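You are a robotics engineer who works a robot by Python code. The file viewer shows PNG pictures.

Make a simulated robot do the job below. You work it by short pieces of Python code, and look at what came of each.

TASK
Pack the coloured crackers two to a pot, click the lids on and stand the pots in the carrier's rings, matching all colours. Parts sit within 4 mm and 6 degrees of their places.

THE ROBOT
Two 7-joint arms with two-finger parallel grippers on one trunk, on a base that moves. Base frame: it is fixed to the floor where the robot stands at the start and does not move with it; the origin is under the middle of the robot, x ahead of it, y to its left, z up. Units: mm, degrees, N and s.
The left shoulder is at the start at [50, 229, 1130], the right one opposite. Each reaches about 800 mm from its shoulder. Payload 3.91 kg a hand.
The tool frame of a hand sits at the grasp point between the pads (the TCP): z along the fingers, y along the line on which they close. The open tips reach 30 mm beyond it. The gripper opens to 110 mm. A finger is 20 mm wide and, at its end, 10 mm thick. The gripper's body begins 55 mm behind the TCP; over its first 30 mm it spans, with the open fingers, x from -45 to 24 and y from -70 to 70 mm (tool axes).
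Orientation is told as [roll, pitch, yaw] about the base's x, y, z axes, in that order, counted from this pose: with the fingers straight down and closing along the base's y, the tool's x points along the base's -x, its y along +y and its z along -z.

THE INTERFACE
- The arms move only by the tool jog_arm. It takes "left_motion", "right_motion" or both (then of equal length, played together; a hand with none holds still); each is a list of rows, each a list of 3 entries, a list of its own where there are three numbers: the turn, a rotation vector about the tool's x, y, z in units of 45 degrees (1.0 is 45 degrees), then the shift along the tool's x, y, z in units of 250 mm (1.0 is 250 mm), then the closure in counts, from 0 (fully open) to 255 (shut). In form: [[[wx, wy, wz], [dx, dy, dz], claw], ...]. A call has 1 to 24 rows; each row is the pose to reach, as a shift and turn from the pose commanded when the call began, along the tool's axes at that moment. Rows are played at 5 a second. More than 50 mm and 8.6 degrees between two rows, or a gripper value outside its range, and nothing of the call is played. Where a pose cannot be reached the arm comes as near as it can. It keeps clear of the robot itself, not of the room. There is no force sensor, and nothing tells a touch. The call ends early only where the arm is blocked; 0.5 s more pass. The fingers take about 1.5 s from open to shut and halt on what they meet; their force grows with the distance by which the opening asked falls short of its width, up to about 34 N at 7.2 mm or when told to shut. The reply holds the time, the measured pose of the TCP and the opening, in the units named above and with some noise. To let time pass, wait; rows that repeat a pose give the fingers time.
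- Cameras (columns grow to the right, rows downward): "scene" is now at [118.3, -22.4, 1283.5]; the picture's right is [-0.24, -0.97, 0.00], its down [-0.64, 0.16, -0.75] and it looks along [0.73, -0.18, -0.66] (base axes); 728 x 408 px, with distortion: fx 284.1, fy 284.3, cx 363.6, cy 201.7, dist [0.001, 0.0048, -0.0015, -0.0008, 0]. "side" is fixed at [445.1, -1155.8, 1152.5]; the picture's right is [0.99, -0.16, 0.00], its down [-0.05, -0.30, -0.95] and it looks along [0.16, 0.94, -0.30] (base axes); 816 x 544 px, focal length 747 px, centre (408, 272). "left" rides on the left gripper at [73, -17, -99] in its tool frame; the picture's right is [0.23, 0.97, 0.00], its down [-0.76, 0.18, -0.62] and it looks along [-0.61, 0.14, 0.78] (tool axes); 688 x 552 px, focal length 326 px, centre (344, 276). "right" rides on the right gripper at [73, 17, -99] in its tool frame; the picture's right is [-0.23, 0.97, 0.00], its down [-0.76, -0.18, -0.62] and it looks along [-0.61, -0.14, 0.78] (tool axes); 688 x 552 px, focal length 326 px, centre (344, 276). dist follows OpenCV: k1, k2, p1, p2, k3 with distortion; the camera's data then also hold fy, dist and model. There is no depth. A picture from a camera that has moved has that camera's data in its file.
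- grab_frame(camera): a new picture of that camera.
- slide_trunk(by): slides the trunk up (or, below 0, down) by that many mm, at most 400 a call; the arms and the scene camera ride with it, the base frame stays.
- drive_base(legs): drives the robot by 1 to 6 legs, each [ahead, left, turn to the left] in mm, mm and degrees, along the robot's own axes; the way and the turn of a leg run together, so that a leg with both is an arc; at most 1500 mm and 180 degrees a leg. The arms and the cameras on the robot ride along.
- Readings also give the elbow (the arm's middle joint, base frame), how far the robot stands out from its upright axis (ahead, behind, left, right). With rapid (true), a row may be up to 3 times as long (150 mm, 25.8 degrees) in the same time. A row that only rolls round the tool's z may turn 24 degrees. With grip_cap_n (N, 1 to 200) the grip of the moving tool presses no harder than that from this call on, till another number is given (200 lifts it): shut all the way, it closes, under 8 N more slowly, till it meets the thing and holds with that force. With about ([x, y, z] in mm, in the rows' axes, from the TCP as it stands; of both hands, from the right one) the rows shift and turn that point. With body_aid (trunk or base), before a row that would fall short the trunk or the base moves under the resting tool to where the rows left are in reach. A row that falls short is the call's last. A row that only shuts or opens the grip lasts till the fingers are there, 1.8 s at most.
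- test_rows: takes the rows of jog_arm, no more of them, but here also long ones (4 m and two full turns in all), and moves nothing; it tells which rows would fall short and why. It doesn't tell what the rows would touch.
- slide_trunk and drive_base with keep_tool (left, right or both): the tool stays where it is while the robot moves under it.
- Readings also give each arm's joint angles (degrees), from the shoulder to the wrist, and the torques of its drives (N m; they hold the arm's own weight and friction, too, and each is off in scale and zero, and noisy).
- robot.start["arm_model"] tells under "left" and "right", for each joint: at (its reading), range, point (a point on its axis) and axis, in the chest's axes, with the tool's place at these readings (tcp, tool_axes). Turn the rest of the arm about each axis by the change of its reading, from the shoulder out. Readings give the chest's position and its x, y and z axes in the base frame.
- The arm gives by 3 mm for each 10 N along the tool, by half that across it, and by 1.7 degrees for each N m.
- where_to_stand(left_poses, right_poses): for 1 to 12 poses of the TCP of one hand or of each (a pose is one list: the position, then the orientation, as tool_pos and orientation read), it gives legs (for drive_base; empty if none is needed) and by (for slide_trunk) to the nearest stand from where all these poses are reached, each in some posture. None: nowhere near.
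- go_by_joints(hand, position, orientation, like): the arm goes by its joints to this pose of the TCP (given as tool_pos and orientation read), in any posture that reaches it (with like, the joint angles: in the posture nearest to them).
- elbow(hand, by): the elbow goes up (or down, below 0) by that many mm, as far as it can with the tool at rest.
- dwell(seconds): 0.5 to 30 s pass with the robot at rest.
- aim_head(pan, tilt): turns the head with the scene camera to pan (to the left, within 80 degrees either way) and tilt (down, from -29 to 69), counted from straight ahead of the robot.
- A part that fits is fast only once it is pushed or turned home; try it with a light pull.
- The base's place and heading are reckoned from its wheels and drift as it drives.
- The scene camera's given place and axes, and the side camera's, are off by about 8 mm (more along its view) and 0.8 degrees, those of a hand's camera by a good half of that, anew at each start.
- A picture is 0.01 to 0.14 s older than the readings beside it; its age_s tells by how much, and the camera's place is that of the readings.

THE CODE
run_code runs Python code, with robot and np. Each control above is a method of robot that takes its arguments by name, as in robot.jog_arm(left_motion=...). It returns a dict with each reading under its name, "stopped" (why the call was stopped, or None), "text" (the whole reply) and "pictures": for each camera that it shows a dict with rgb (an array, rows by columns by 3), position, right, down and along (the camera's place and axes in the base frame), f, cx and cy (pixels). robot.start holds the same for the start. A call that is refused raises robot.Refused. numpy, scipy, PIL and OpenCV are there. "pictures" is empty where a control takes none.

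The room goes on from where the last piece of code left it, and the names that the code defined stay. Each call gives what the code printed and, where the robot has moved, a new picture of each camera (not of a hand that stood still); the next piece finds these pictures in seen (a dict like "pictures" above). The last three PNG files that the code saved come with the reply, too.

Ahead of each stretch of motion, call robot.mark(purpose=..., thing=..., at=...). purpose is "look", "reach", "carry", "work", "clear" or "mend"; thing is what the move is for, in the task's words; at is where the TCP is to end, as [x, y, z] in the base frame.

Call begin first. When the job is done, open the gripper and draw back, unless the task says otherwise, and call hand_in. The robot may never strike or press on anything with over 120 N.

Request:
begin()

```text
The code runs in /workdir/runs/start0.
time_s: 0.0
left_tool_pos: [527.2, 85.9, 1056.1]
left_orientation: [0.1, -0.1, -0.1]
left_gripper_width: 110.0
left_joint angles: [104.7, 19.8, -91.7, 73.4, -77.6, 97.1, -125.8]
left_joint torques: [14.84, 0.87, 4.34, -1.3, -0.07, 0.08, -0.01]
left_elbow: [339.4, 319.2, 1205.8]
right_tool_pos: [367.7, -196.1, 1068.7]
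right_orientation: [-0.2, 0.0, 0.0]
right_gripper_width: 110.1
right_joint angles: [86.4, 48.1, -59.7, 119.0, -78.0, 115.2, -107.0]
right_joint torques: [10.54, 1.55, 4.43, 0.25, -0.01, -0.12, -0.21]
right_elbow: [271.6, -444.9, 1126.3]
trunk travel left (down, up): [-350.0, 153.0]
robot x, y, heading: [-2.2, -2.0, 0.2]
stands out: [576.0, 295.0, 378.0, 517.0]
chest position: [-0.2, -0.7, 1129.4]
chest axes: [[1.0, 0.0, 0.0], [0.0, 1.0, 0.0], [0.0, 0.0, 1.0]]
head pan, tilt: [-14.2, 41.5]
at 0 s; pictures: scene, right, left, side
```

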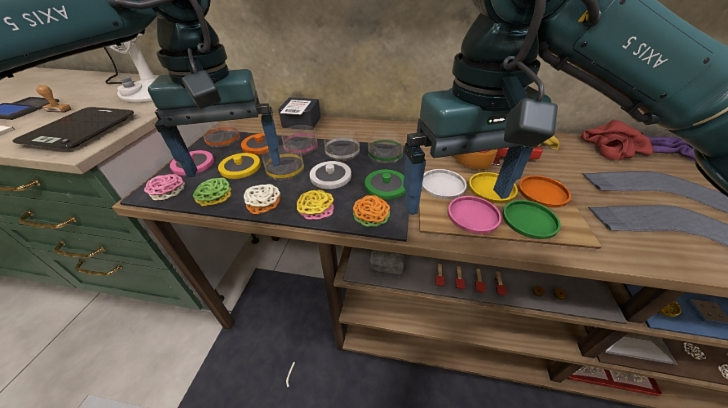

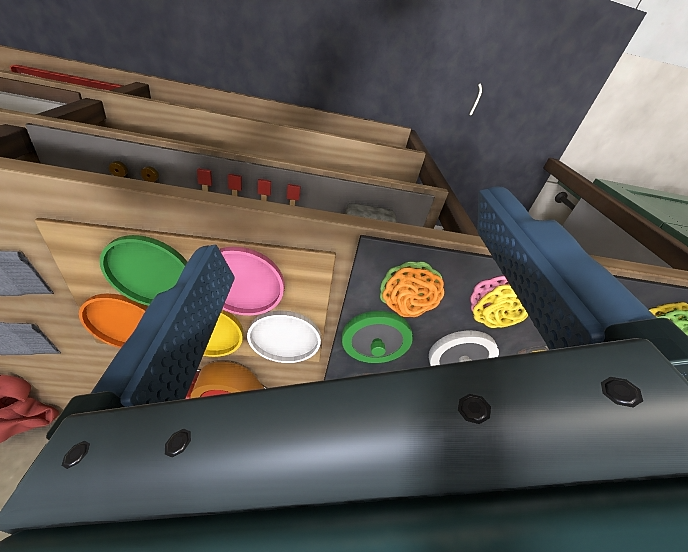

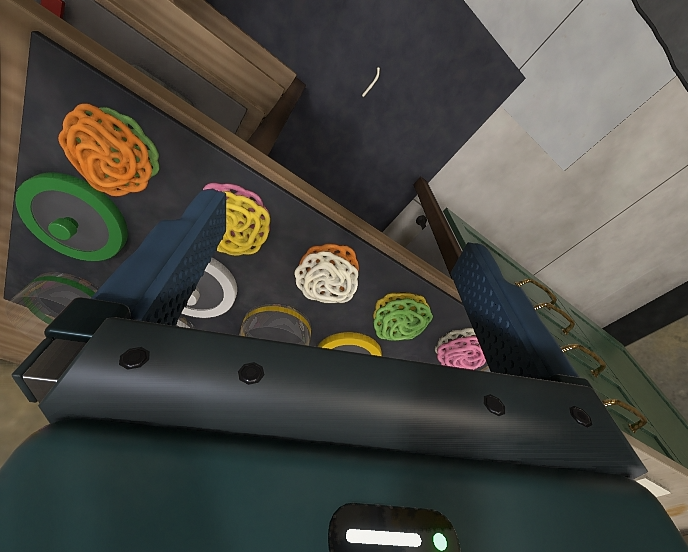

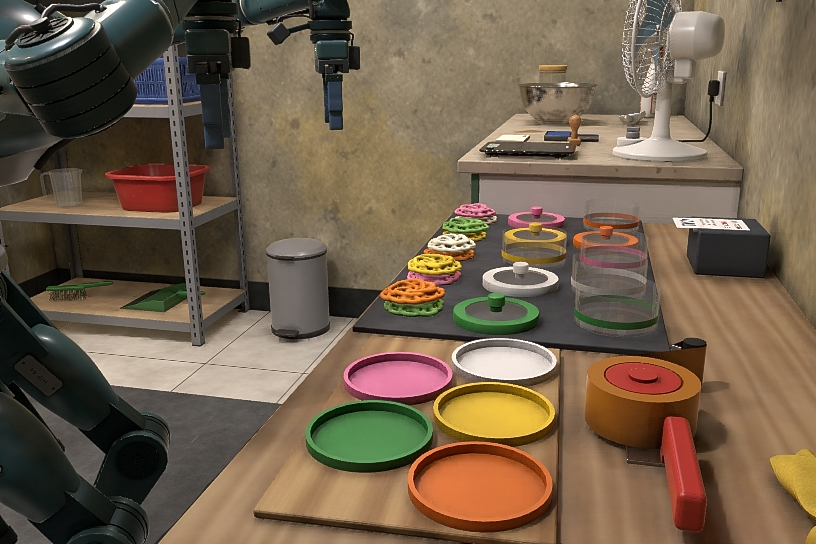

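```python
import cv2, json
from PIL import Image
st=robot.start
print({k:v for k,v in st.items() if k not in('pictures','text')})
P=st['pictures']
for k,v in P.items():
    print(k,{a:b for a,b in v.items() if a!='rgb'})
def crop(p,box,s,name):
    im=Image.fromarray(p['rgb'] if isinstance(p,dict) else p).crop(box)
    im=im.resize((int(im.width*s),int(im.height*s)),Image.LANCZOS); im.save(name); return im
crop(P['scene'],(110,100,430,250),4.5,'a.png')
crop(P['side'],(340,180,720,360),4,'b.png')
crop(P['scene'],(380,120,620,270),5,'c.png')
```

```text
{'stopped': None, 'time_s': 0.0, 'left_tool_pos': [527.2, 85.9, 1056.1], 'left_orientation': [0.1, -0.1, -0.1], 'left_gripper_width': 110.0, 'left_joint angles': [104.7, 19.8, -91.7, 73.4, -77.6, 97.1, -125.8], 'left_joint torques': [14.84, 0.87, 4.34, -1.3, -0.07, 0.08, -0.01], 'left_elbow': [339.4, 319.2, 1205.8], 'right_tool_pos': [367.7, -196.1, 1068.7], 'right_orientation': [-0.2, 0.0, 0.0], 'right_gripper_width': 110.1, 'right_joint angles': [86.4, 48.1, -59.7, 119.0, -78.0, 115.2, -107.0], 'right_joint torques': [10.54, 1.55, 4.43, 0.25, -0.01, -0.12, -0.21], 'right_elbow': [271.6, -444.9, 1126.3], 'trunk travel left (down, up)': [-350.0, 153.0], 'robot x, y, heading': [-2.2, -2.0, 0.2], 'stands out': [576.0, 295.0, 378.0, 517.0], 'chest position': [-0.2, -0.7, 1129.4], 'chest axes': [[1.0, 0.0, 0.0], [0.0, 1.0, 0.0], [0.0, 0.0, 1.0]], 'head pan, tilt': [-14.2, 41.5], 'arm_model': {'left': {'at': [104.72, 19.81, -91.69, 73.44, -77.62, 97.08, -125.8], 'range': [[-66.0, 170.0], [-23.0, 147.0], [-147.0, 147.0], [2.0, 144.0], [-164.0, 164.0], [-115.0, 115.0], [-172.0, 172.0]], 'point': [[50.0, 164.6, 0.0], [50.0, 229.0, 0.0], [134.6, 260.5, 22.2], [338.8, 315.2, 75.3], [410.0, 249.8, 91.4], [528.5, 85.6, 116.5], [528.5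, 85.6, 61.5]], 'axis': [[0.0, -1.0, 0.0], [-0.2541, 0.0, 0.9672], [-0.91, -0.3388, -0.2391], [0.2444, 0.0277, -0.9693], [-0.5805, 0.8049, -0.1233], [0.8111, 0.585, 0.0], [-0.0001, 0.0001, 1.0]], 'slides': [False, False, False, False, False, False, False], 'tcp': [528.5, 85.6, -73.5], 'tool_axes': [[-1.0, -0.0001, -0.0001], [-0.0001, 1.0, -0.0001], [0.0001, -0.0001, -1.0]]}, 'right': {'at': [86.44, 48.07, -59.71, 119.05, -77.97, 115.16, -106.95], 'range': [[-66.0, 170.0], [-23.0, 147.0], [-147.0, 147.0], [2.0, 144.0], [-164.0, 164.0], [-115.0, 115.0], [-172.0, 172.0]], 'point': [[50.0, -164.6, 0.0], [50.0, -229.0, 0.0], [112.0, -298.2, -3.9], [270.2, -448.1, -3.6], [313.8, -372.4, 41.0], [367.6, -195.8, 127.7], [367.6, -195.8, 72.7]], 'axis': [[0.0, -1.0, 0.0], [-0.0622, 0.0, -0.9981], [0.667, -0.7439, -0.0415], [-0.3208, -0.337, 0.8852], [0.264, 0.8657, 0.4253], [-0.9565, 0.2917, 0.0], [0.0, 0.0001, -1.0]], 'slides': [False, False, False, False, False, False, False], 'tcp': [367.6, -195.8, -62.3], 'tool_axes': [[-1.0, 0.0001, 0.0], [0.0001, 1.0, 0.0001], [0.0, 0.0001, -1.0]]}}}
scene {'position': array([ 118.3,  -22.4, 1283.5]), 'right': array([-0.2447, -0.9696,  0.    ]), 'down': array([-0.6419,  0.162 , -0.7495]), 'along': array([ 0.7267, -0.1834, -0.662 ]), 'f': 284.1, 'cx': 363.6, 'cy': 201.7, 'fy': 284.3, 'dist': array([ 0.001 ,  0.0048, -0.0015, -0.0008,  0.    ]), 'model': 'radial', 'age_s': 0.037}
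right {'position': array([ 296.5, -178.3, 1165.2]), 'right': array([0.2274, 0.9738, 0.0011]), 'down': array([ 0.7627, -0.1788,  0.6215]), 'along': array([ 0.6054, -0.1405, -0.7835]), 'f': 326.1, 'cx': 344.0, 'cy': 276.0, 'age_s': 0.032}
left {'position': array([ 456.3,   69.1, 1156.8]), 'right': array([-2.264e-01,  9.740e-01,  2.000e-04]), 'down': array([0.7614, 0.1769, 0.6237]), 'along': array([ 0.6075,  0.1414, -0.7817]), 'f': 326.1, 'cx': 344.0, 'cy': 276.0, 'age_s': 0.043}
side {'position': array([  445.1, -1155.8,  1152.5]), 'right': array([ 0.9866, -0.1633,  0.    ]), 'down': array([-0.0489, -0.2953, -0.9542]), 'along': array([ 0.1559,  0.9413, -0.2993]), 'f': 747.3, 'cx': 408.0, 'cy': 272.0, 'age_s': 0.125}
at 0 s; pictures: a.png, b.png, c.png
```

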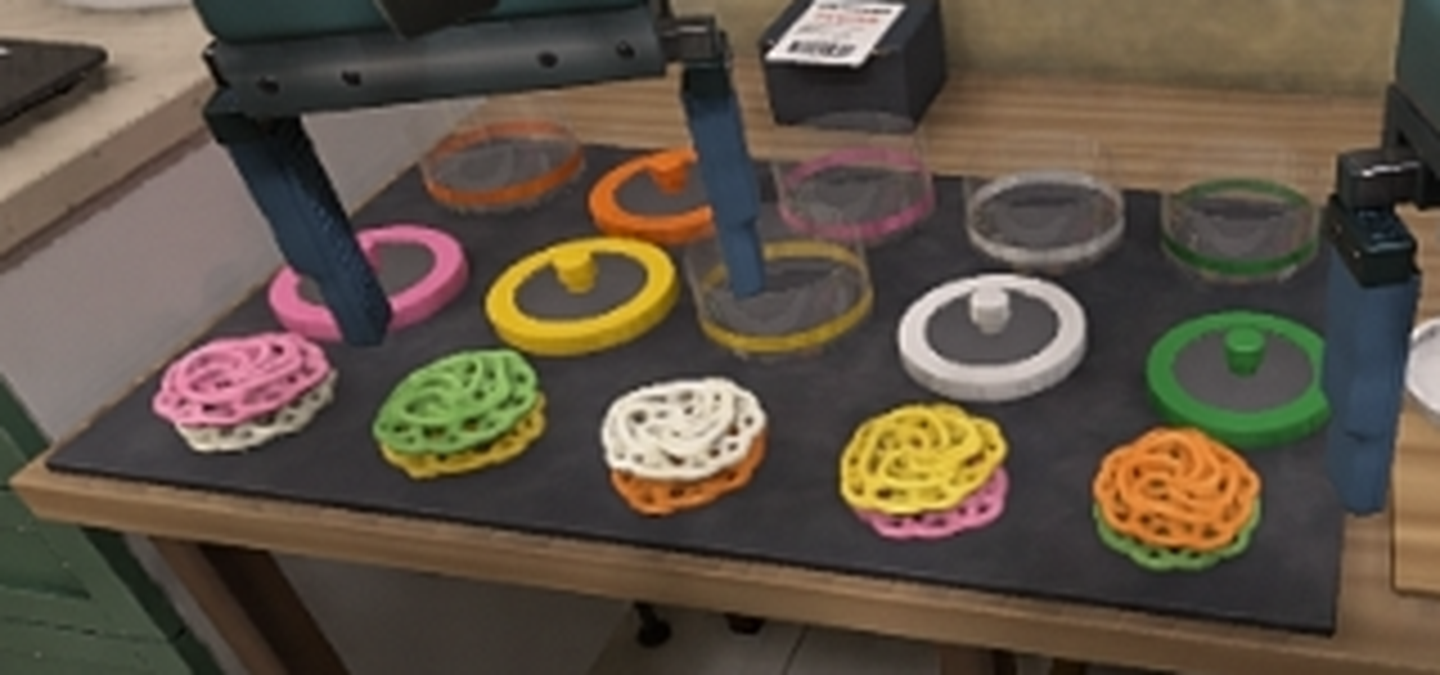

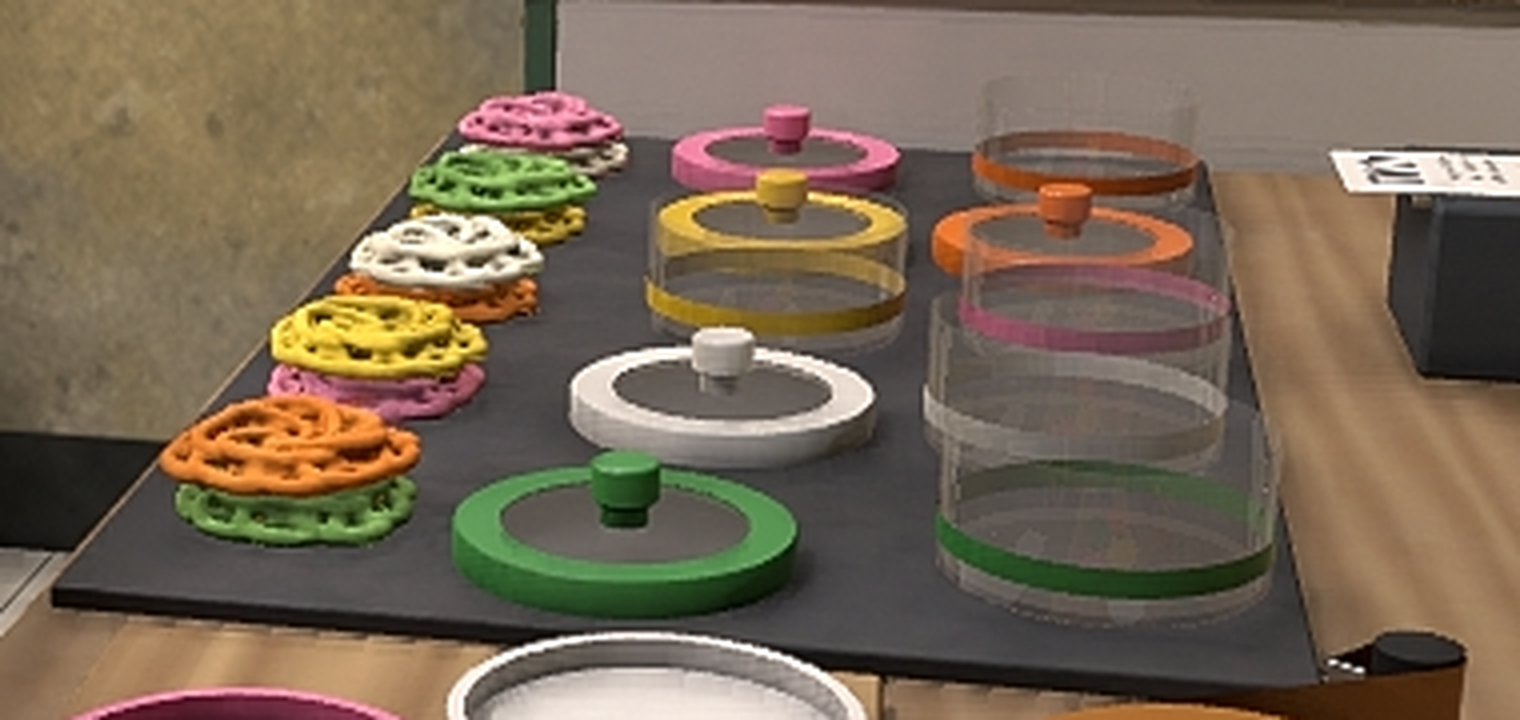

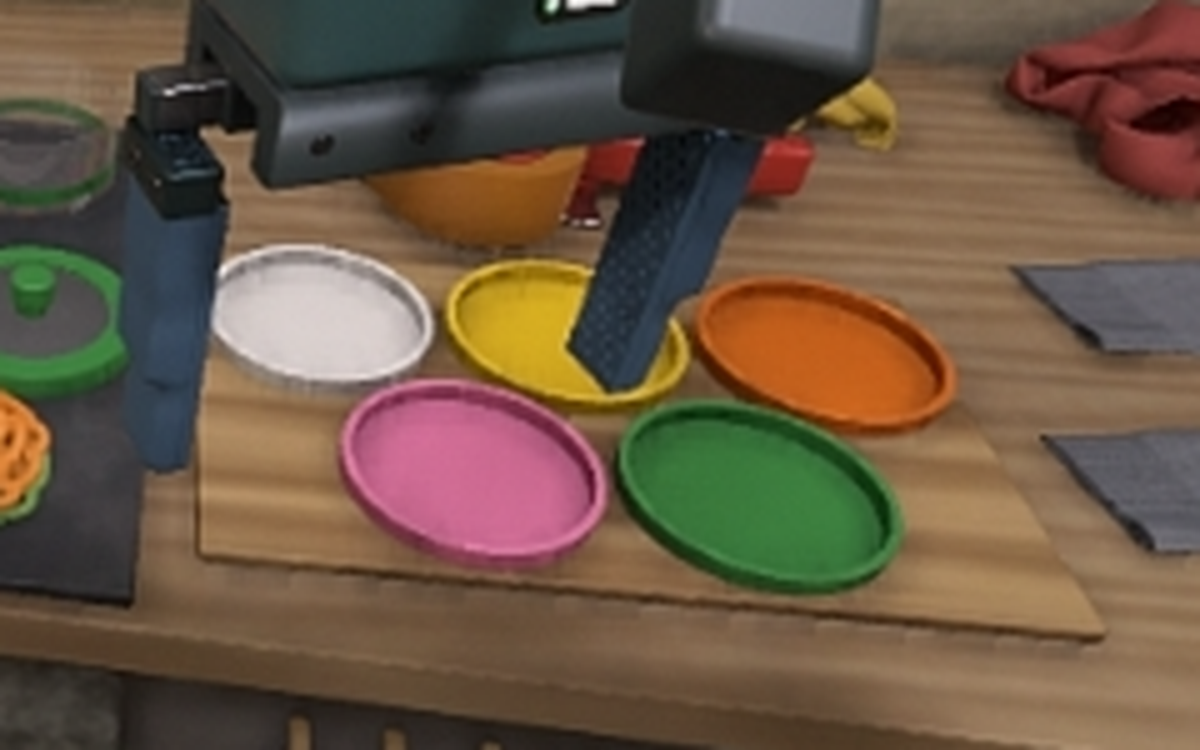

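```python
from scipy.spatial.transform import Rotation as Rot
from scipy.optimize import least_squares
def Rm(p): return np.array([p['right'],p['down'],p['along']],float)
def proj(p,X):
    X=np.atleast_2d(np.array(X,float)); c=(X-p['position'])@Rm(p).T
    x=c[:,0]/c[:,2]; y=c[:,1]/c[:,2]
    if 'dist' in p:
        k1,k2,p1,p2,k3=p['dist']; r2=x*x+y*y; f=1+k1*r2+k2*r2*r2+k3*r2**3
        x,y=x*f+2*p1*x*y+p2*(r2+2*x*x), y*f+p1*(r2+2*y*y)+2*p2*x*y
    return np.stack([p['cx']+p['f']*x,p['cy']+p.get('fy',p['f'])*y],1)
def ray(p,uv):
    uv=np.atleast_2d(np.array(uv,float))
    x=(uv[:,0]-p['cx'])/p['f']; y=(uv[:,1]-p['cy'])/p.get('fy',p['f'])
    if 'dist' in p:
        q=cv2.undistortPoints(np.stack([x,y],1)[:,None,:],np.eye(3),np.array(p['dist']))[:,0]; x,y=q[:,0],q[:,1]
    d=np.stack([x,y,np.ones_like(x)],1)@Rm(p)
    return d/np.linalg.norm(d,axis=1)[:,None]
def onz(p,uv,z):
    d=ray(p,uv); t=(z-p['position'][2])/d[:,2]; return p['position']+d*t[:,None]
def tri(obs):
    A=np.zeros((3,3));b=np.zeros(3)
    for p,uv in obs:
        d=ray(p,uv)[0]; M=np.eye(3)-np.outer(d,d); A+=M;b+=M@p['position']
    X=np.linalg.solve(A,b)
    return X.round(1),[ (proj(p,X)[0]-uv).round(1) for p,uv in obs]
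S=P['scene'];D=P['side'];L=P['left'];R=P['right']
def a(u,v): return (110+u/4.5-.5,100+v/4.5-.5)
def b(u,v): return (340+u/4-.5,180+v/4-.5)
def c(u,v): return (380+u/5-.5,120+v/5-.5)
print('green knob',tri([(S,a(1245,338)),(D,b(626,462)),(R,(378,349)),(L,(60,230))]))
print('white knob',tri([(S,a(990,298)),(D,b(723,336))]))
print('yellow knob',tri([(S,a(573,256)),(D,b(782,175))]))
print('orange knob',tri([(S,a(668,160)),(D,b(1065,190))]))
print('mat corner',tri([(S,a(1335,625)),(D,b(53,590)),(R,(360,236)),(L,(33,31))]))
print('board corner',tri([(S,c(1105,632)),(D,(254,512)),(R,(36,219))]))
crop(R,(20,200,540,400),3,'a.png')
crop(L,(0,20,500,400),3,'b.png')
crop(D,(240,320,740,544),3,'c.png')
```

```text
green knob (array([ 724.4, -225.5,  818.2]), [array([-5. ,  0.6]), array([ 2.7, -0.5]), array([-3.1, -0.7]), array([-9.8, -4. ])])
white knob (array([797.7, -93.7, 821. ]), [array([0.1, 0.6]), array([ 0.7, -1. ])])
yellow knob (array([910. , 165.9, 820.2]), [array([0.4, 1.4]), array([ 1.2, -1.9])])
orange knob (array([1026.1,  107.7,  822.4]), [array([0.3, 1.2]), array([ 1.1, -1.9])])
mat corner (array([ 527.8, -215.9,  778.5]), [array([-5.4, -0.8]), array([2. , 0.7]), array([-4.7, -1.6]), array([-9.7, -8.1])])
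board corner (array([ 400.4, -628. ,  785.5]), [array([-8.9, -3. ]), array([-8.3,  4.9]), array([-11.2,  -1.8])])
at 0 s; pictures: a.png, b.png, c.png
```

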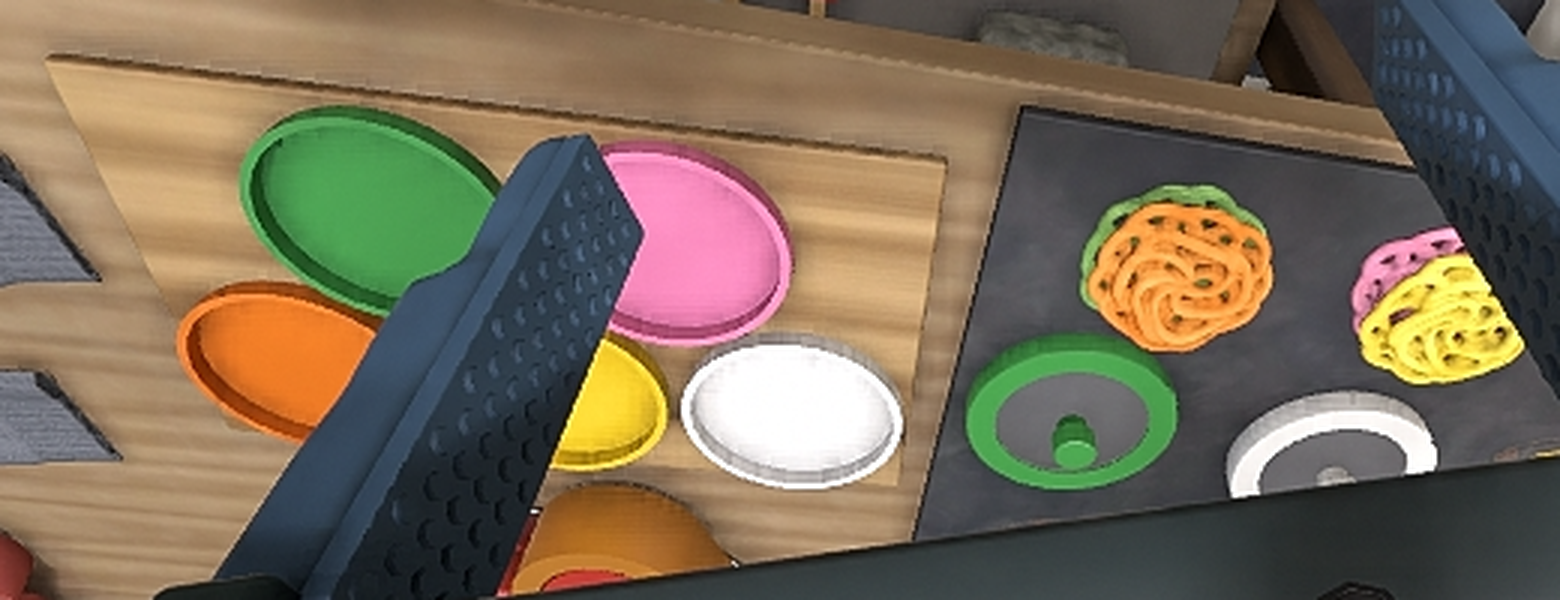

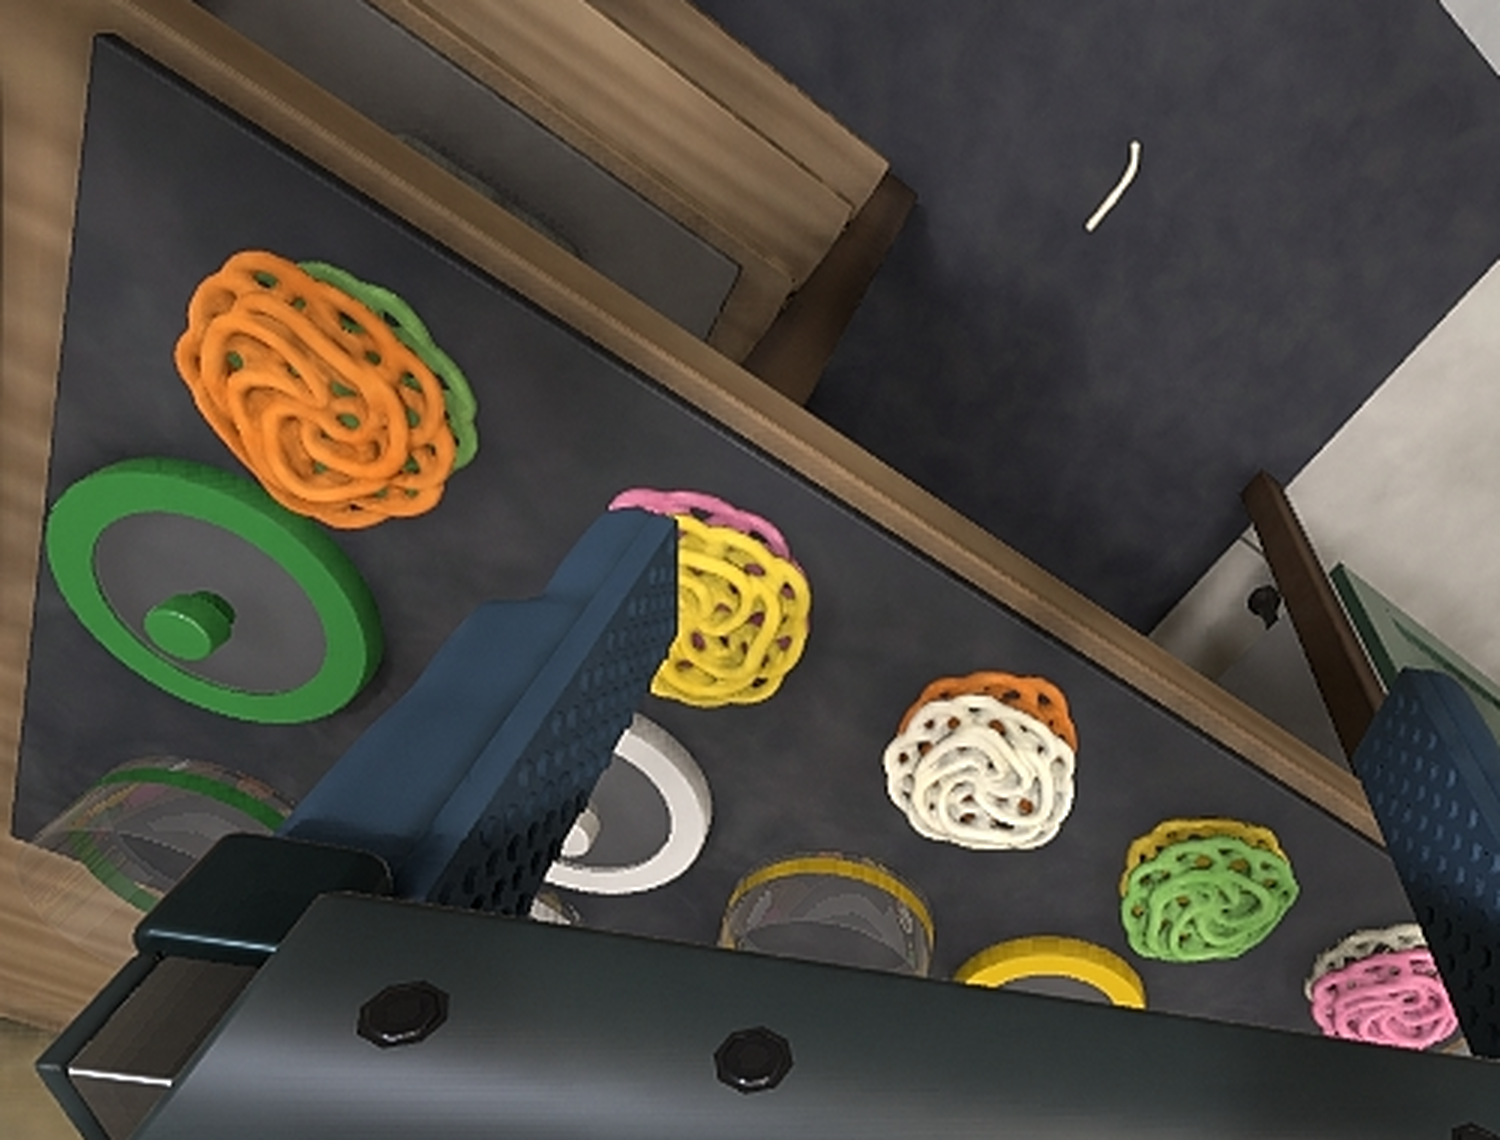

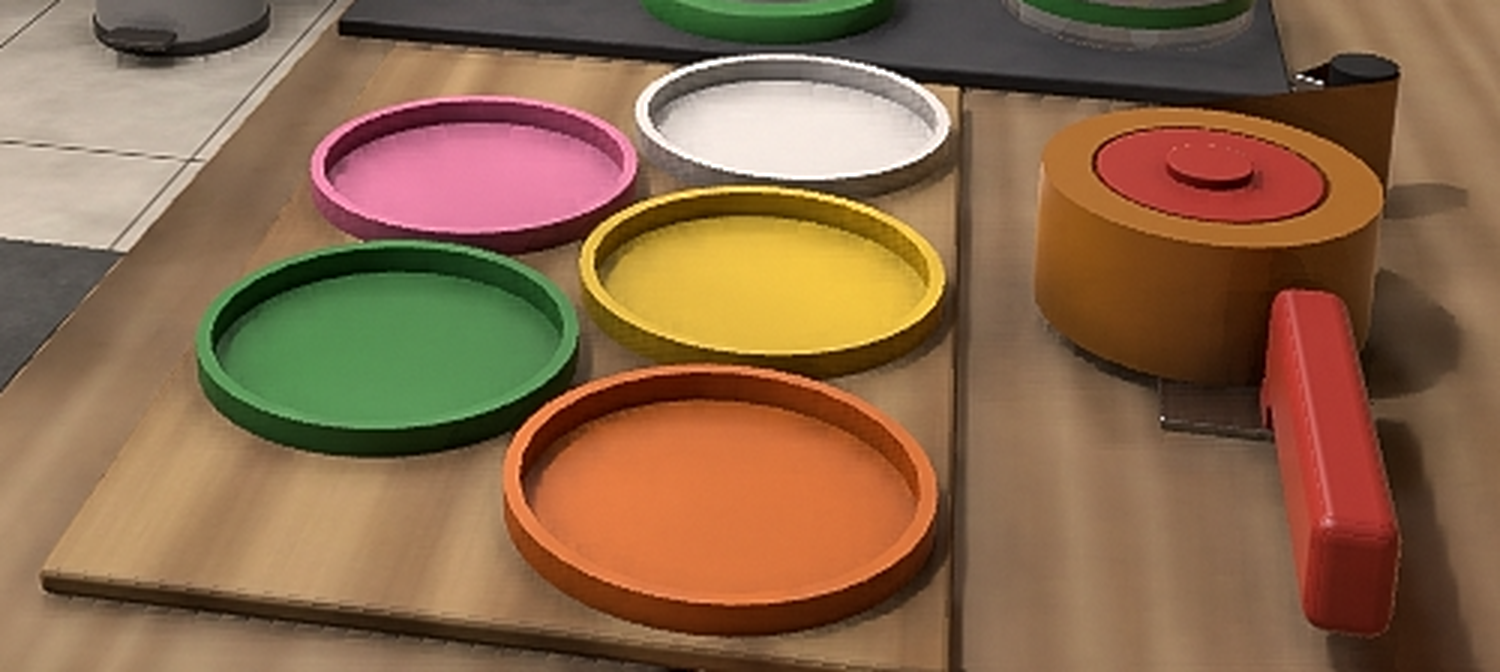

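```python
def grab(cam,n=6):
    ps=[robot.grab_frame(camera=cam)['pictures'][cam] for _ in range(n)]
    p=dict(ps[-1]); p['rgb']=np.mean([q['rgb'].astype(float) for q in ps],0).round().astype(np.uint8)
    for k in('position','right','down','along'): p[k]=np.mean([q[k] for q in ps],0)
    p['spread']=np.std([q['position'] for q in ps],0)
    return p
S=grab('scene');D=grab('side');L=grab('left');R=grab('right')
for p in (S,D,L,R): print({a:b for a,b in p.items() if a!='rgb'})
crop(D,(0,0,816,544),2,'a.png')
crop(S,(0,0,728,408),2.2,'b.png')
crop(D,(540,180,700,350),8,'c.png')
```

```text
{'position': array([ 118.3,  -22.4, 1283.5]), 'right': array([-0.2447, -0.9696,  0.    ]), 'down': array([-0.6419,  0.162 , -0.7495]), 'along': array([ 0.7267, -0.1834, -0.662 ]), 'f': 284.1, 'cx': 363.6, 'cy': 201.7, 'fy': 284.3, 'dist': array([ 0.001 ,  0.0048, -0.0015, -0.0008,  0.    ]), 'model': 'radial', 'age_s': 0.037, 'spread': array([0.00000000e+00, 3.55271368e-15, 0.00000000e+00])}
{'position': array([  445.1, -1155.8,  1152.5]), 'right': array([ 0.9866, -0.1633,  0.    ]), 'down': array([-0.0489, -0.2953, -0.9542]), 'along': array([ 0.1559,  0.9413, -0.2993]), 'f': 747.3, 'cx': 408.0, 'cy': 272.0, 'age_s': 0.125, 'spread': array([5.68434189e-14, 0.00000000e+00, 0.00000000e+00])}
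{'position': array([ 456.3,   69.1, 1156.8]), 'right': array([-2.264e-01,  9.740e-01,  2.000e-04]), 'down': array([0.7614, 0.1769, 0.6237]), 'along': array([ 0.6075,  0.1414, -0.7817]), 'f': 326.1, 'cx': 344.0, 'cy': 276.0, 'age_s': 0.043, 'spread': array([0.00000000e+00, 1.42108547e-14, 0.00000000e+00])}
{'position': array([ 296.5, -178.3, 1165.2]), 'right': array([0.2274, 0.9738, 0.0011]), 'down': array([ 0.7627, -0.1788,  0.6215]), 'along': array([ 0.6054, -0.1405, -0.7835]), 'f': 326.1, 'cx': 344.0, 'cy': 276.0, 'age_s': 0.032, 'spread': array([0.00000000e+00, 2.84217094e-14, 0.00000000e+00])}
at 0 s; pictures: a.png, b.png, c.png
```

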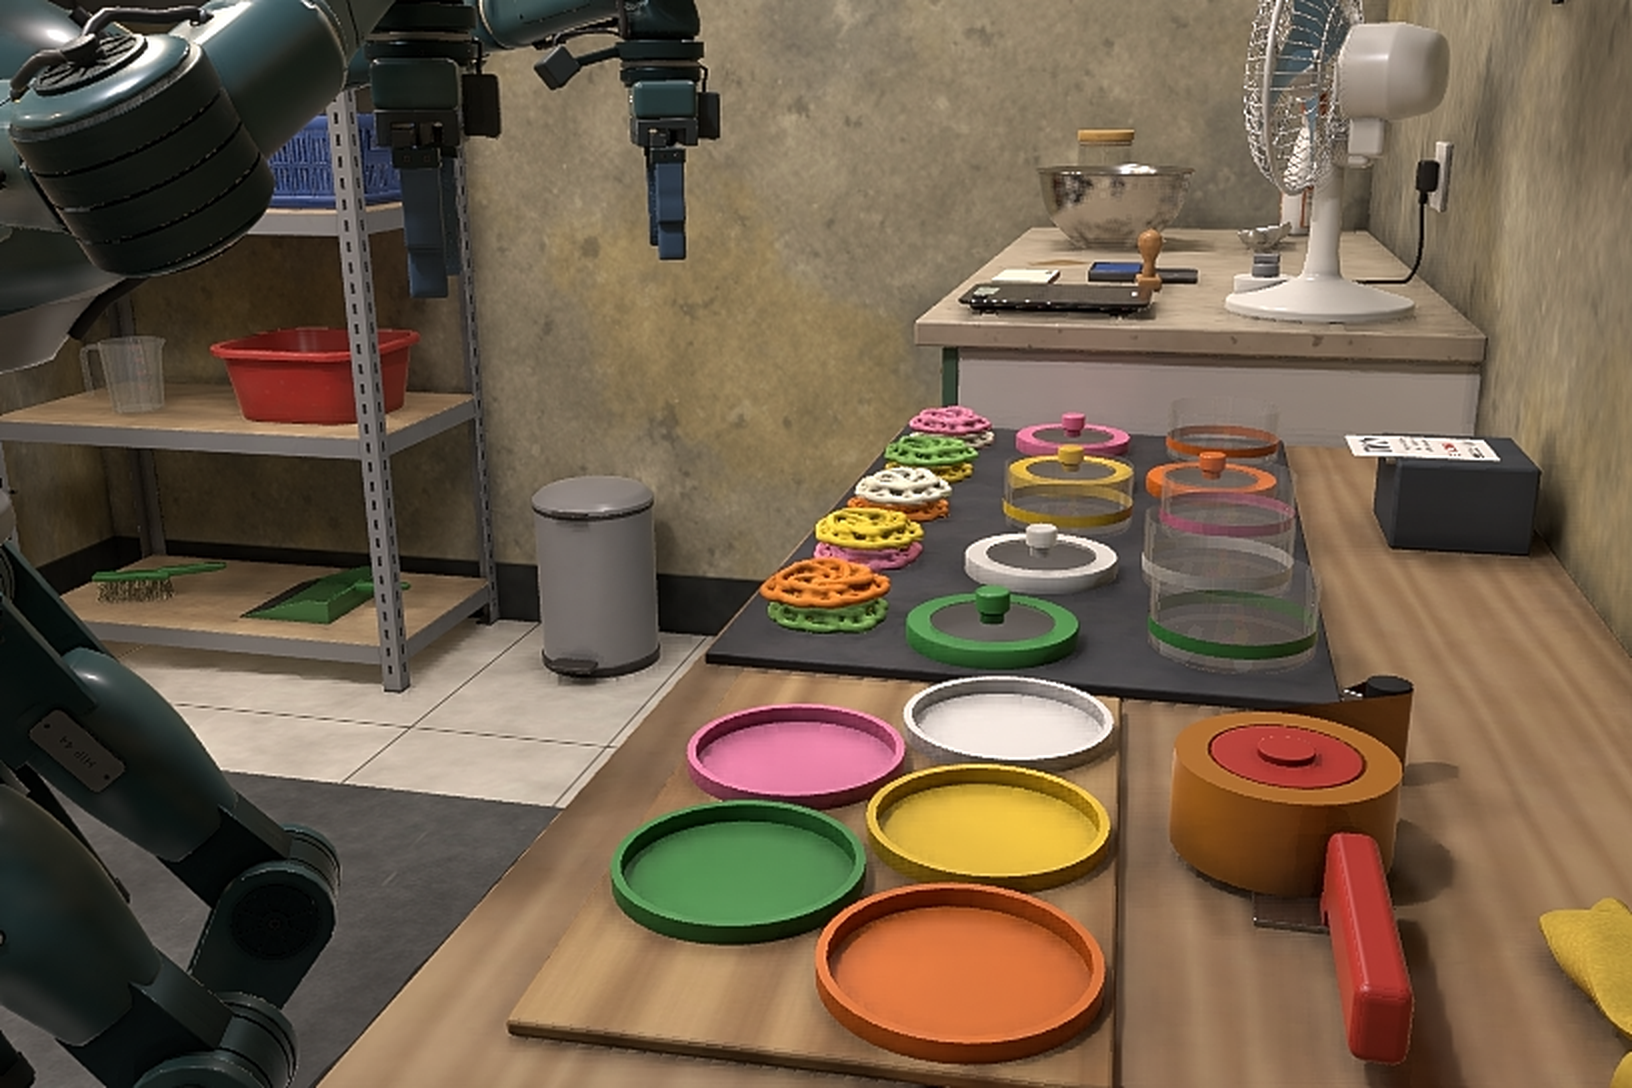

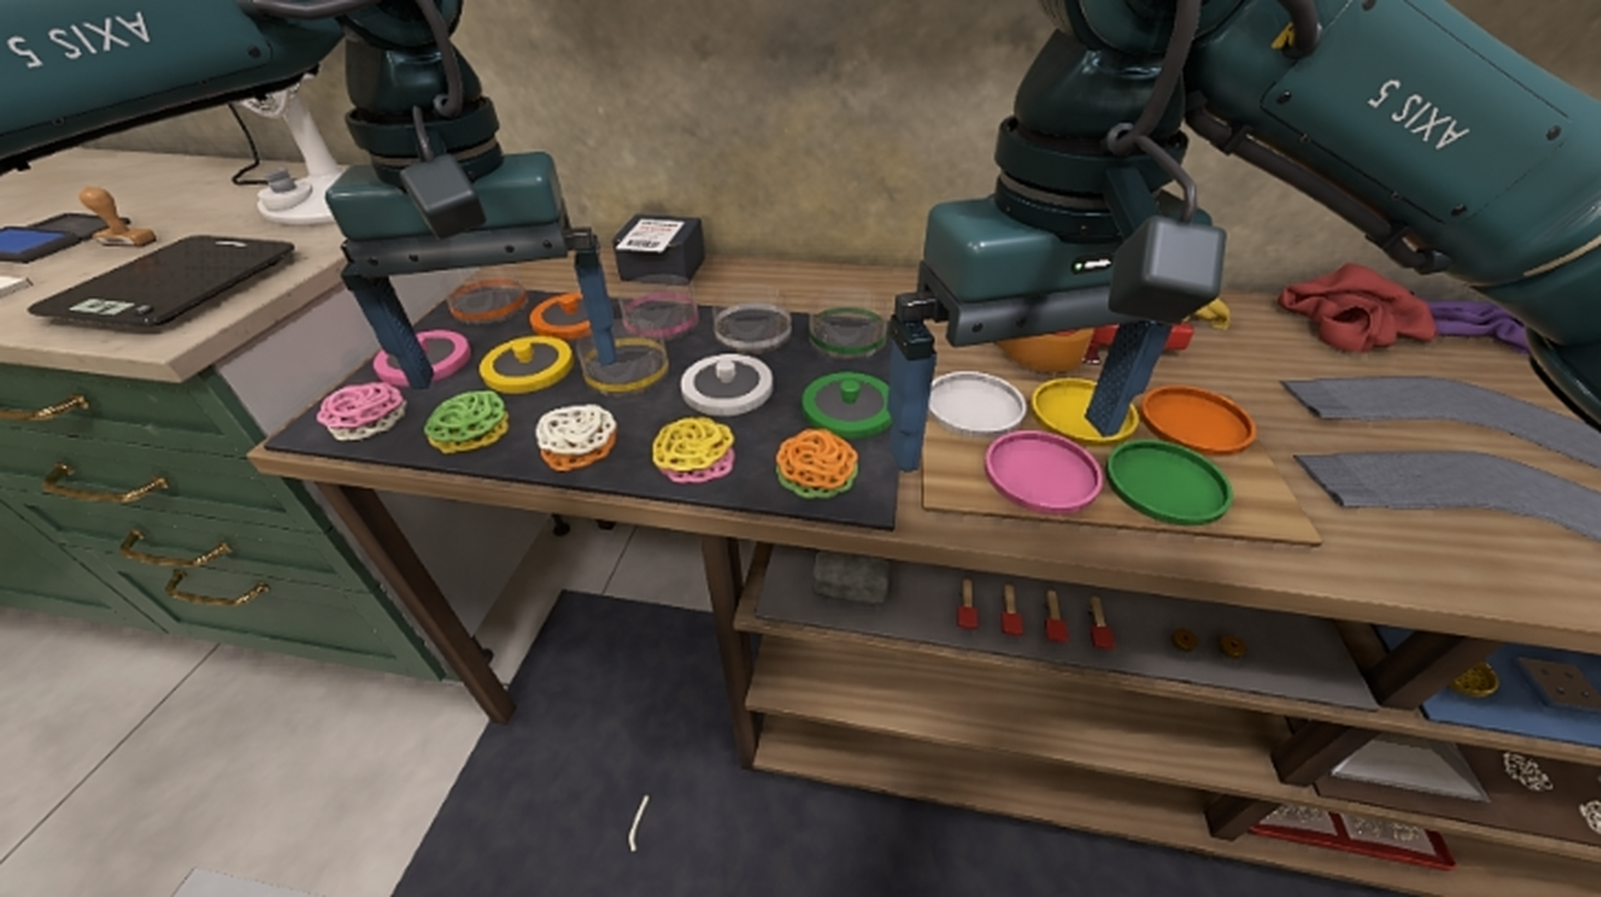

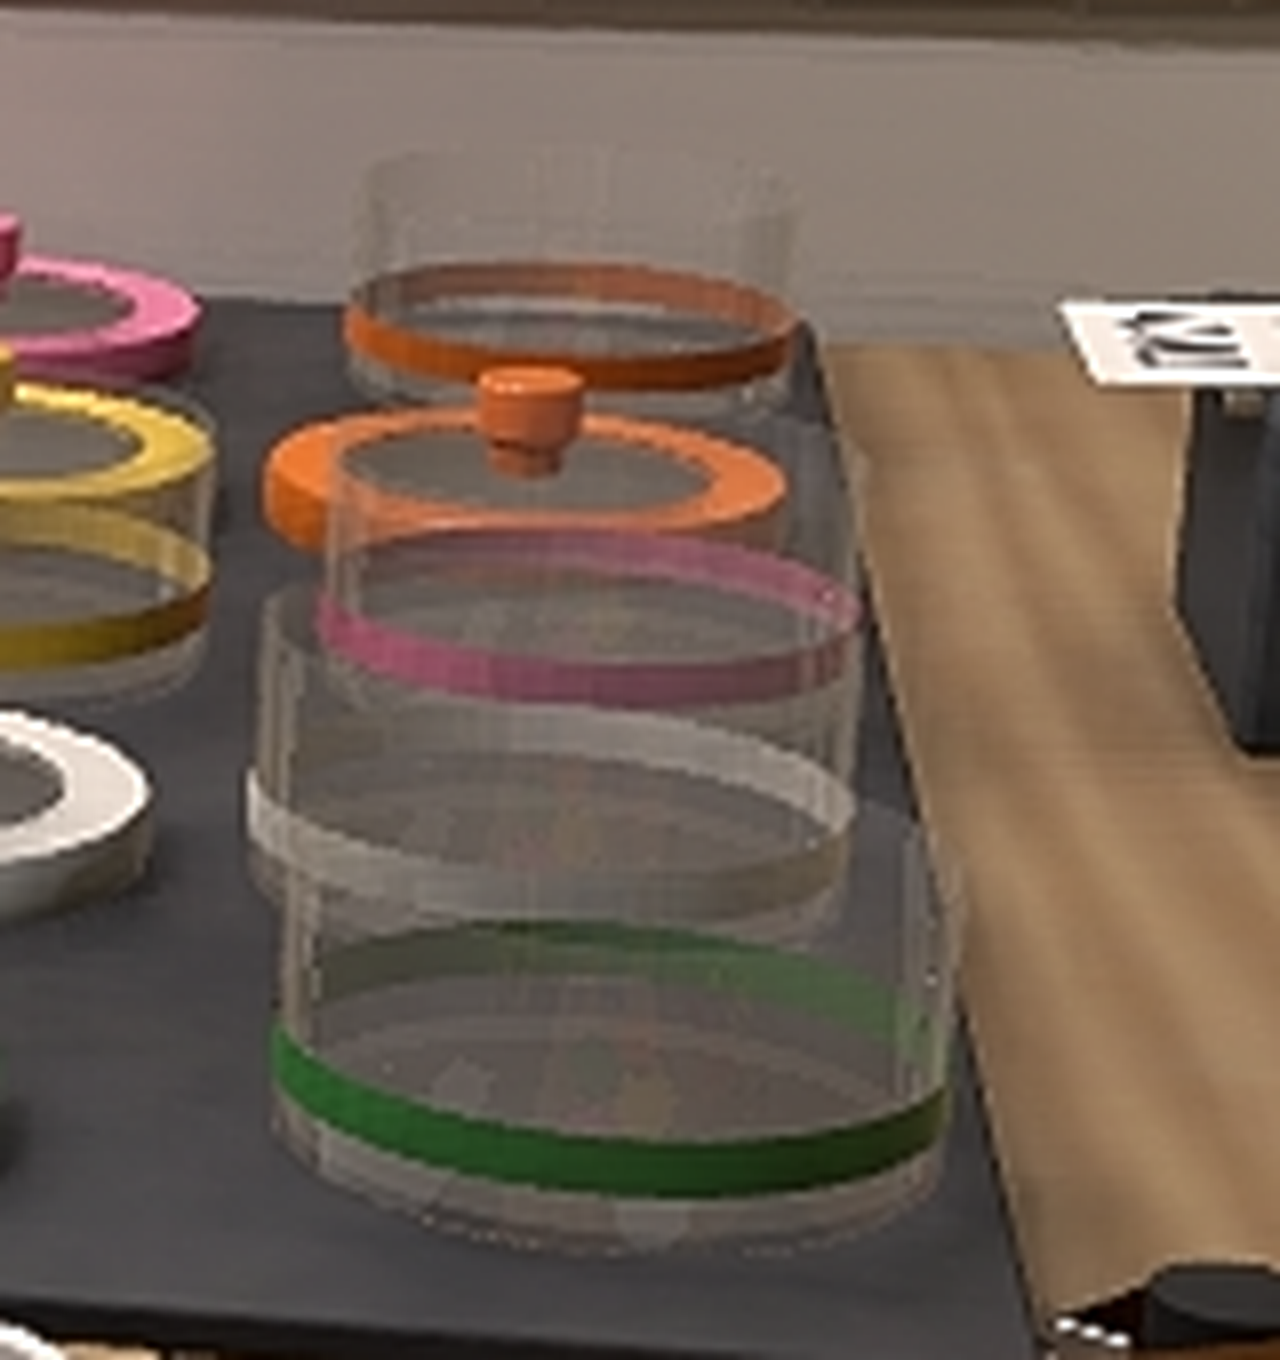

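```python
def r_(u,v): return (20+u/3-.5,200+v/3-.5)
def l_(u,v): return (u/3-.5,20+v/3-.5)
def d_(u,v): return (240+u/3-.5,320+v/3-.5)
def s2(u,v): return (u/2.2-.5,v/2.2-.5)
def d2(u,v): return (u/2-.5,v/2-.5)
obs={
'gk':{'S':a(1245,338),'D':b(626,462),'R':r_(1075,452),'L':l_(178,632)},
'wk':{'S':a(990,298),'D':b(723,336)},
'yk':{'S':a(573,256),'D':b(782,175)},
'ok':{'S':a(668,160),'D':b(1065,190)},
'm1':{'S':a(1335,625),'D':b(53,590),'R':r_(1022,110),'L':l_(97,38)},
'm2':{'D':b(1318,680),'L':l_(13,835)},
'b1':{'S':c(1105,632),'D':d_(42,573),'R':r_(47,60)},
'b2':{'S':c(200,553),'R':r_(946,160)},
'b3':{'D':d_(962,88),'R':r_(897,485)},
'st1':{'S':s2(646,797),'L':l_(1090,228),'R':(470.5,114)},
'st2':{'S':s2(634,850),'L':l_(1136,144),'R':(478,84)},
}
C0={'S':S,'D':D,'L':L,'R':R}
def adj(p,x):
    q=dict(p); M=Rot.from_rotvec(np.radians(x[3:6])).as_matrix()@Rm(p)
    q['right'],q['down'],q['along']=M; q['position']=p['position']+x[:3]@Rm(p); return q
names=list(obs); cams=list(C0)
X0=np.array([tri([(C0[k],uv) for k,uv in obs[n].items()])[0] for n in names])
sig={'S':[6,6,10,.6,.6,.6],'D':[6,6,10,.6,.6,.6],'L':[3,3,4,.35,.35,.35],'R':[3,3,4,.35,.35,.35]}
def res(x,show=False):
    Cs={k:adj(C0[k],x[6*i:6*i+6]) for i,k in enumerate(cams)}
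    X=x[24:].reshape(-1,3); r=[]
    for n,Xp in zip(names,X):
        for k,uv in obs[n].items():
            e=proj(Cs[k],Xp)[0]-uv; r+=list(e/.6)
            if show: print(n,k,e.round(1),end='; ')
        if show: print(Xp.round(1))
    for i,k in enumerate(cams): r+=list(x[6*i:6*i+6]/sig[k])
    z=dict(zip(names,X[:,2]))
    r+=[(z['gk']-z[k])/.3 for k in('wk','yk','ok')]+[(z['m1']-z['m2'])/.3,(z['b1']-z['b2'])/.3,(z['b1']-z['b3'])/.3,(z['st1']-z['st2'])/2]
    return np.array(r)
o=least_squares(res,np.r_[np.zeros(24),X0.ravel()]); res(o.x,True); print(o.x[:24].reshape(4,6).round(2),o.cost)
C1={k:adj(C0[k],o.x[6*i:6*i+6]) for i,k in enumerate(cams)}
```

```text
gk S [0.  0.3]; gk D [-0.1  0.2]; gk R [ 0.3 -0.2]; gk L [-0.2  0.4]; [ 724.9 -220.3  820.8]
wk S [-0.  -0.1]; wk D [-0.   0.1]; [805.6 -78.4 820.8]
yk S [-0.   0.1]; yk D [0.  0.1]; [918.7 179.9 820.9]
ok S [0.1 0. ]; ok D [-0.  -0.3]; [1037.7  123.8  820.8]
m1 S [-0.1 -0.1]; m1 D [ 0.1 -0.4]; m1 R [-0.2  0.4]; m1 L [ 0.1 -0.3]; [ 527.6 -209.   786.1]
m2 D [0.  0.3]; m2 L [ 0.2 -0. ]; [ 903.8 -369.7  786.2]
b1 S [-0.1  0.1]; b1 D [0.  0.1]; b1 R [ 0.  -0.1]; [ 405.2 -613.4  785.8]
b2 S [-0.  -0.4]; b2 R [-0.  -0.2]; [ 545.3 -248.5  785.8]
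b3 D [ 0.  -0.2]; b3 R [-0.1 -0. ]; [ 774.6 -338.1  785.7]
st1 S [-0.1  0.2]; st1 L [0.2 0.1]; st1 R [-0.3  0.1]; [628.  168.1  13.8]
st2 S [ 0.1 -0.1]; st2 L [-0.3 -0. ]; st2 R [ 0.4 -0.1]; [546.4 192.1  13.6]
[[-6.32 -3.37 17.69  0.07  0.81  0.17]
 [ 1.22  3.43 -3.79 -0.59 -0.09 -0.86]
 [ 0.62 -1.17 -5.18 -0.04  0.17 -0.04]
 [-0.33  0.22  1.23 -0.13 -0.11 -0.16]] 9.017521486054838
at 0 s; pictures: none, as the robot has not moved
```

```python
def circ(cx,cy,z,r,n=72,a0=0,a1=360):
    t=np.radians(np.linspace(a0,a1,n)); return np.stack([cx+r*np.cos(t),cy+r*np.sin(t),np.full(n,float(z))],1)
def overlay(p,curves,box,s,name,pts=()):
    im=np.array(crop(p,box,s,name)).copy()
    for cv in curves:
        col=(0,255,255)
        if isinstance(cv,tuple): cv,col=cv
        uv=(proj(p,cv)+.5-np.array(box[:2]))*s-.5
        if len(uv)==1: cv2.drawMarker(im,tuple(int(v) for v in uv[0].round()),col,cv2.MARKER_CROSS,12,1)
        else: cv2.polylines(im,[(uv*16).round().astype(np.int32)],False,col,1,cv2.LINE_AA,4)
    Image.fromarray(im).save(name)
def fitc(p,uvs,z=None,r=None):
    X=onz(p,uvs,z)[:,:2]
    o=least_squares(lambda q:np.hypot(*(X-q[:2]).T)-(q[2] if r is None else r),np.r_[X.mean(0),50])
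    return o.x.round(1),np.abs(o.fun).max().round(1)
S1,D1,L1,R1=[C1[k] for k in 'SDLR']
# ring tops outer
for z in (794,797,800):
  print(z,'orange ring',fitc(D1,[d_(*q) for q in [(503,478),(720,365),(938,490),(730,604),(560,405),(880,570)]],z),fitc(S1,[c(*q) for q in [(695,320),(780,277),(957,375),(880,425)]],z))
  print(z,'green lid',fitc(D1,[b(*q) for q in [(453,522),(798,528),(625,577),(560,470),(700,470)]],z),fitc(L1,[l_(*q) for q in [(48,545),(290,722),(110,650),(372,655)]],z))
def c8(u,v): return (540+u/8-.5,180+v/8-.5)
for z in (797,800,803):
  print(z,'green band top',fitc(D1,[c8(*q) for q in [(272,1025),(660,1140),(948,1060),(590,921),(400,1110),(850,1125)]],z),fitc(S1,[a(*q) for q in [(1163,228),(1240,177),(1318,220),(1240,264)]],z))
```

```text
794 orange ring (array([ 597. , -613.9,   61.2]), np.float64(1.6)) (array([ 597.6, -622.1,   62.7]), np.float64(0.1))
794 green lid (array([ 731.2, -202.7,   59.4]), np.float64(2.6)) (array([ 728.6, -223.3,   60.7]), np.float64(0.6))
797 orange ring (array([ 595.7, -618.5,   60.7]), np.float64(1.6)) (array([ 594.7, -618.3,   62.3]), np.float64(0.1))
797 green lid (array([ 728.8, -210.7,   58.9]), np.float64(2.6)) (array([ 726.4, -220.9,   60.2]), np.float64(0.6))
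800 orange ring (array([ 594.4, -623.1,   60.2]), np.float64(1.6)) (array([ 591.8, -614.6,   61.9]), np.float64(0.1))
800 green lid (array([ 726.4, -218.8,   58.4]), np.float64(2.6)) (array([ 724.1, -218.5,   59.7]), np.float64(0.6))
797 green band top (array([ 891. , -239.2,   57.9]), np.float64(2.2)) (array([ 896.9, -269.1,   57.7]), np.float64(1.9))
800 green band top (array([ 887.3, -247. ,   57.4]), np.float64(2.1)) (array([ 892.1, -267.5,   57.4]), np.float64(1.9))
803 green band top (array([ 883.5, -254.9,   56.9]), np.float64(2.1)) (array([ 887.3, -265.9,   57. ]), np.float64(1.9))
at 0 s; pictures: none, as the robot has not moved
```

```python
Z0=786.
lid={'green':[724.9,-220.3],'white':[805.6,-78.4],'yellow':[918.7,179.9],'orange':[1037.7,123.8],'pink':list(onz(D1,[b(787,110)],820.8)[0,:2])}
pot={}
for k,q in {'green':(1240,221),'white':(1046,213),'pink':(856,188),'orange':(503,157),'yellow':(785,290)}.items():
    pot[k]=list(onz(S1,[a(*q)],802)[0,:2])
ring={}
for k,q in {'white':(320,314),'yellow':(567,329),'orange':(825,349),'pink':(473,465),'green':(760,488)}.items():
    ring[k]=list(onz(S1,[c(*q)],797)[0,:2])
print(lid,pot,ring)
def curves():
    cs=[]
    for k,(x,y) in lid.items(): cs+=[circ(x,y,800,59.5),circ(x,y,800,43),circ(x,y,821,11)]
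    for k,(x,y) in pot.items(): cs+=[circ(x,y,804,57),(circ(x,y,Z0+60,57),(255,0,0))]
    for k,(x,y) in ring.items(): cs+=[circ(x,y,797,62)]
    return cs
overlay(S1,curves(),(130,110,600,250),3.4,'a.png')
overlay(D1,curves(),(290,180,700,544),3.4,'b.png')
```

```text
{'green': [724.9, -220.3], 'white': [805.6, -78.4], 'yellow': [918.7, 179.9], 'orange': [1037.7, 123.8], 'pink': [np.float64(971.2041769308255), np.float64(324.2609755810097)]} {'green': [np.float64(885.1733404603849), np.float64(-265.9423779888291)], 'white': [np.float64(929.2590486920028), np.float64(-135.05742077249977)], 'pink': [np.float64(998.0252571644203), np.float64(-5.840593321789694)], 'orange': [np.float64(1110.6437096726995), np.float64(252.8428010493573)], 'yellow': [np.float64(874.7729436020929), np.float64(48.74026969812516)]} {'white': [np.float64(685.2396710811624), np.float64(-373.0243118402343)], 'yellow': [np.float64(640.7482665952887), np.float64(-496.0830440625443)], 'orange': [np.float64(592.4651282443399), np.float64(-617.9723802908812)], 'pink': [np.float64(557.1937038518688), np.float64(-392.6498982352592)], 'green': [np.float64(510.1519384800419), np.float64(-516.1433238245278)]}
at 0 s; pictures: a.png, b.png
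```

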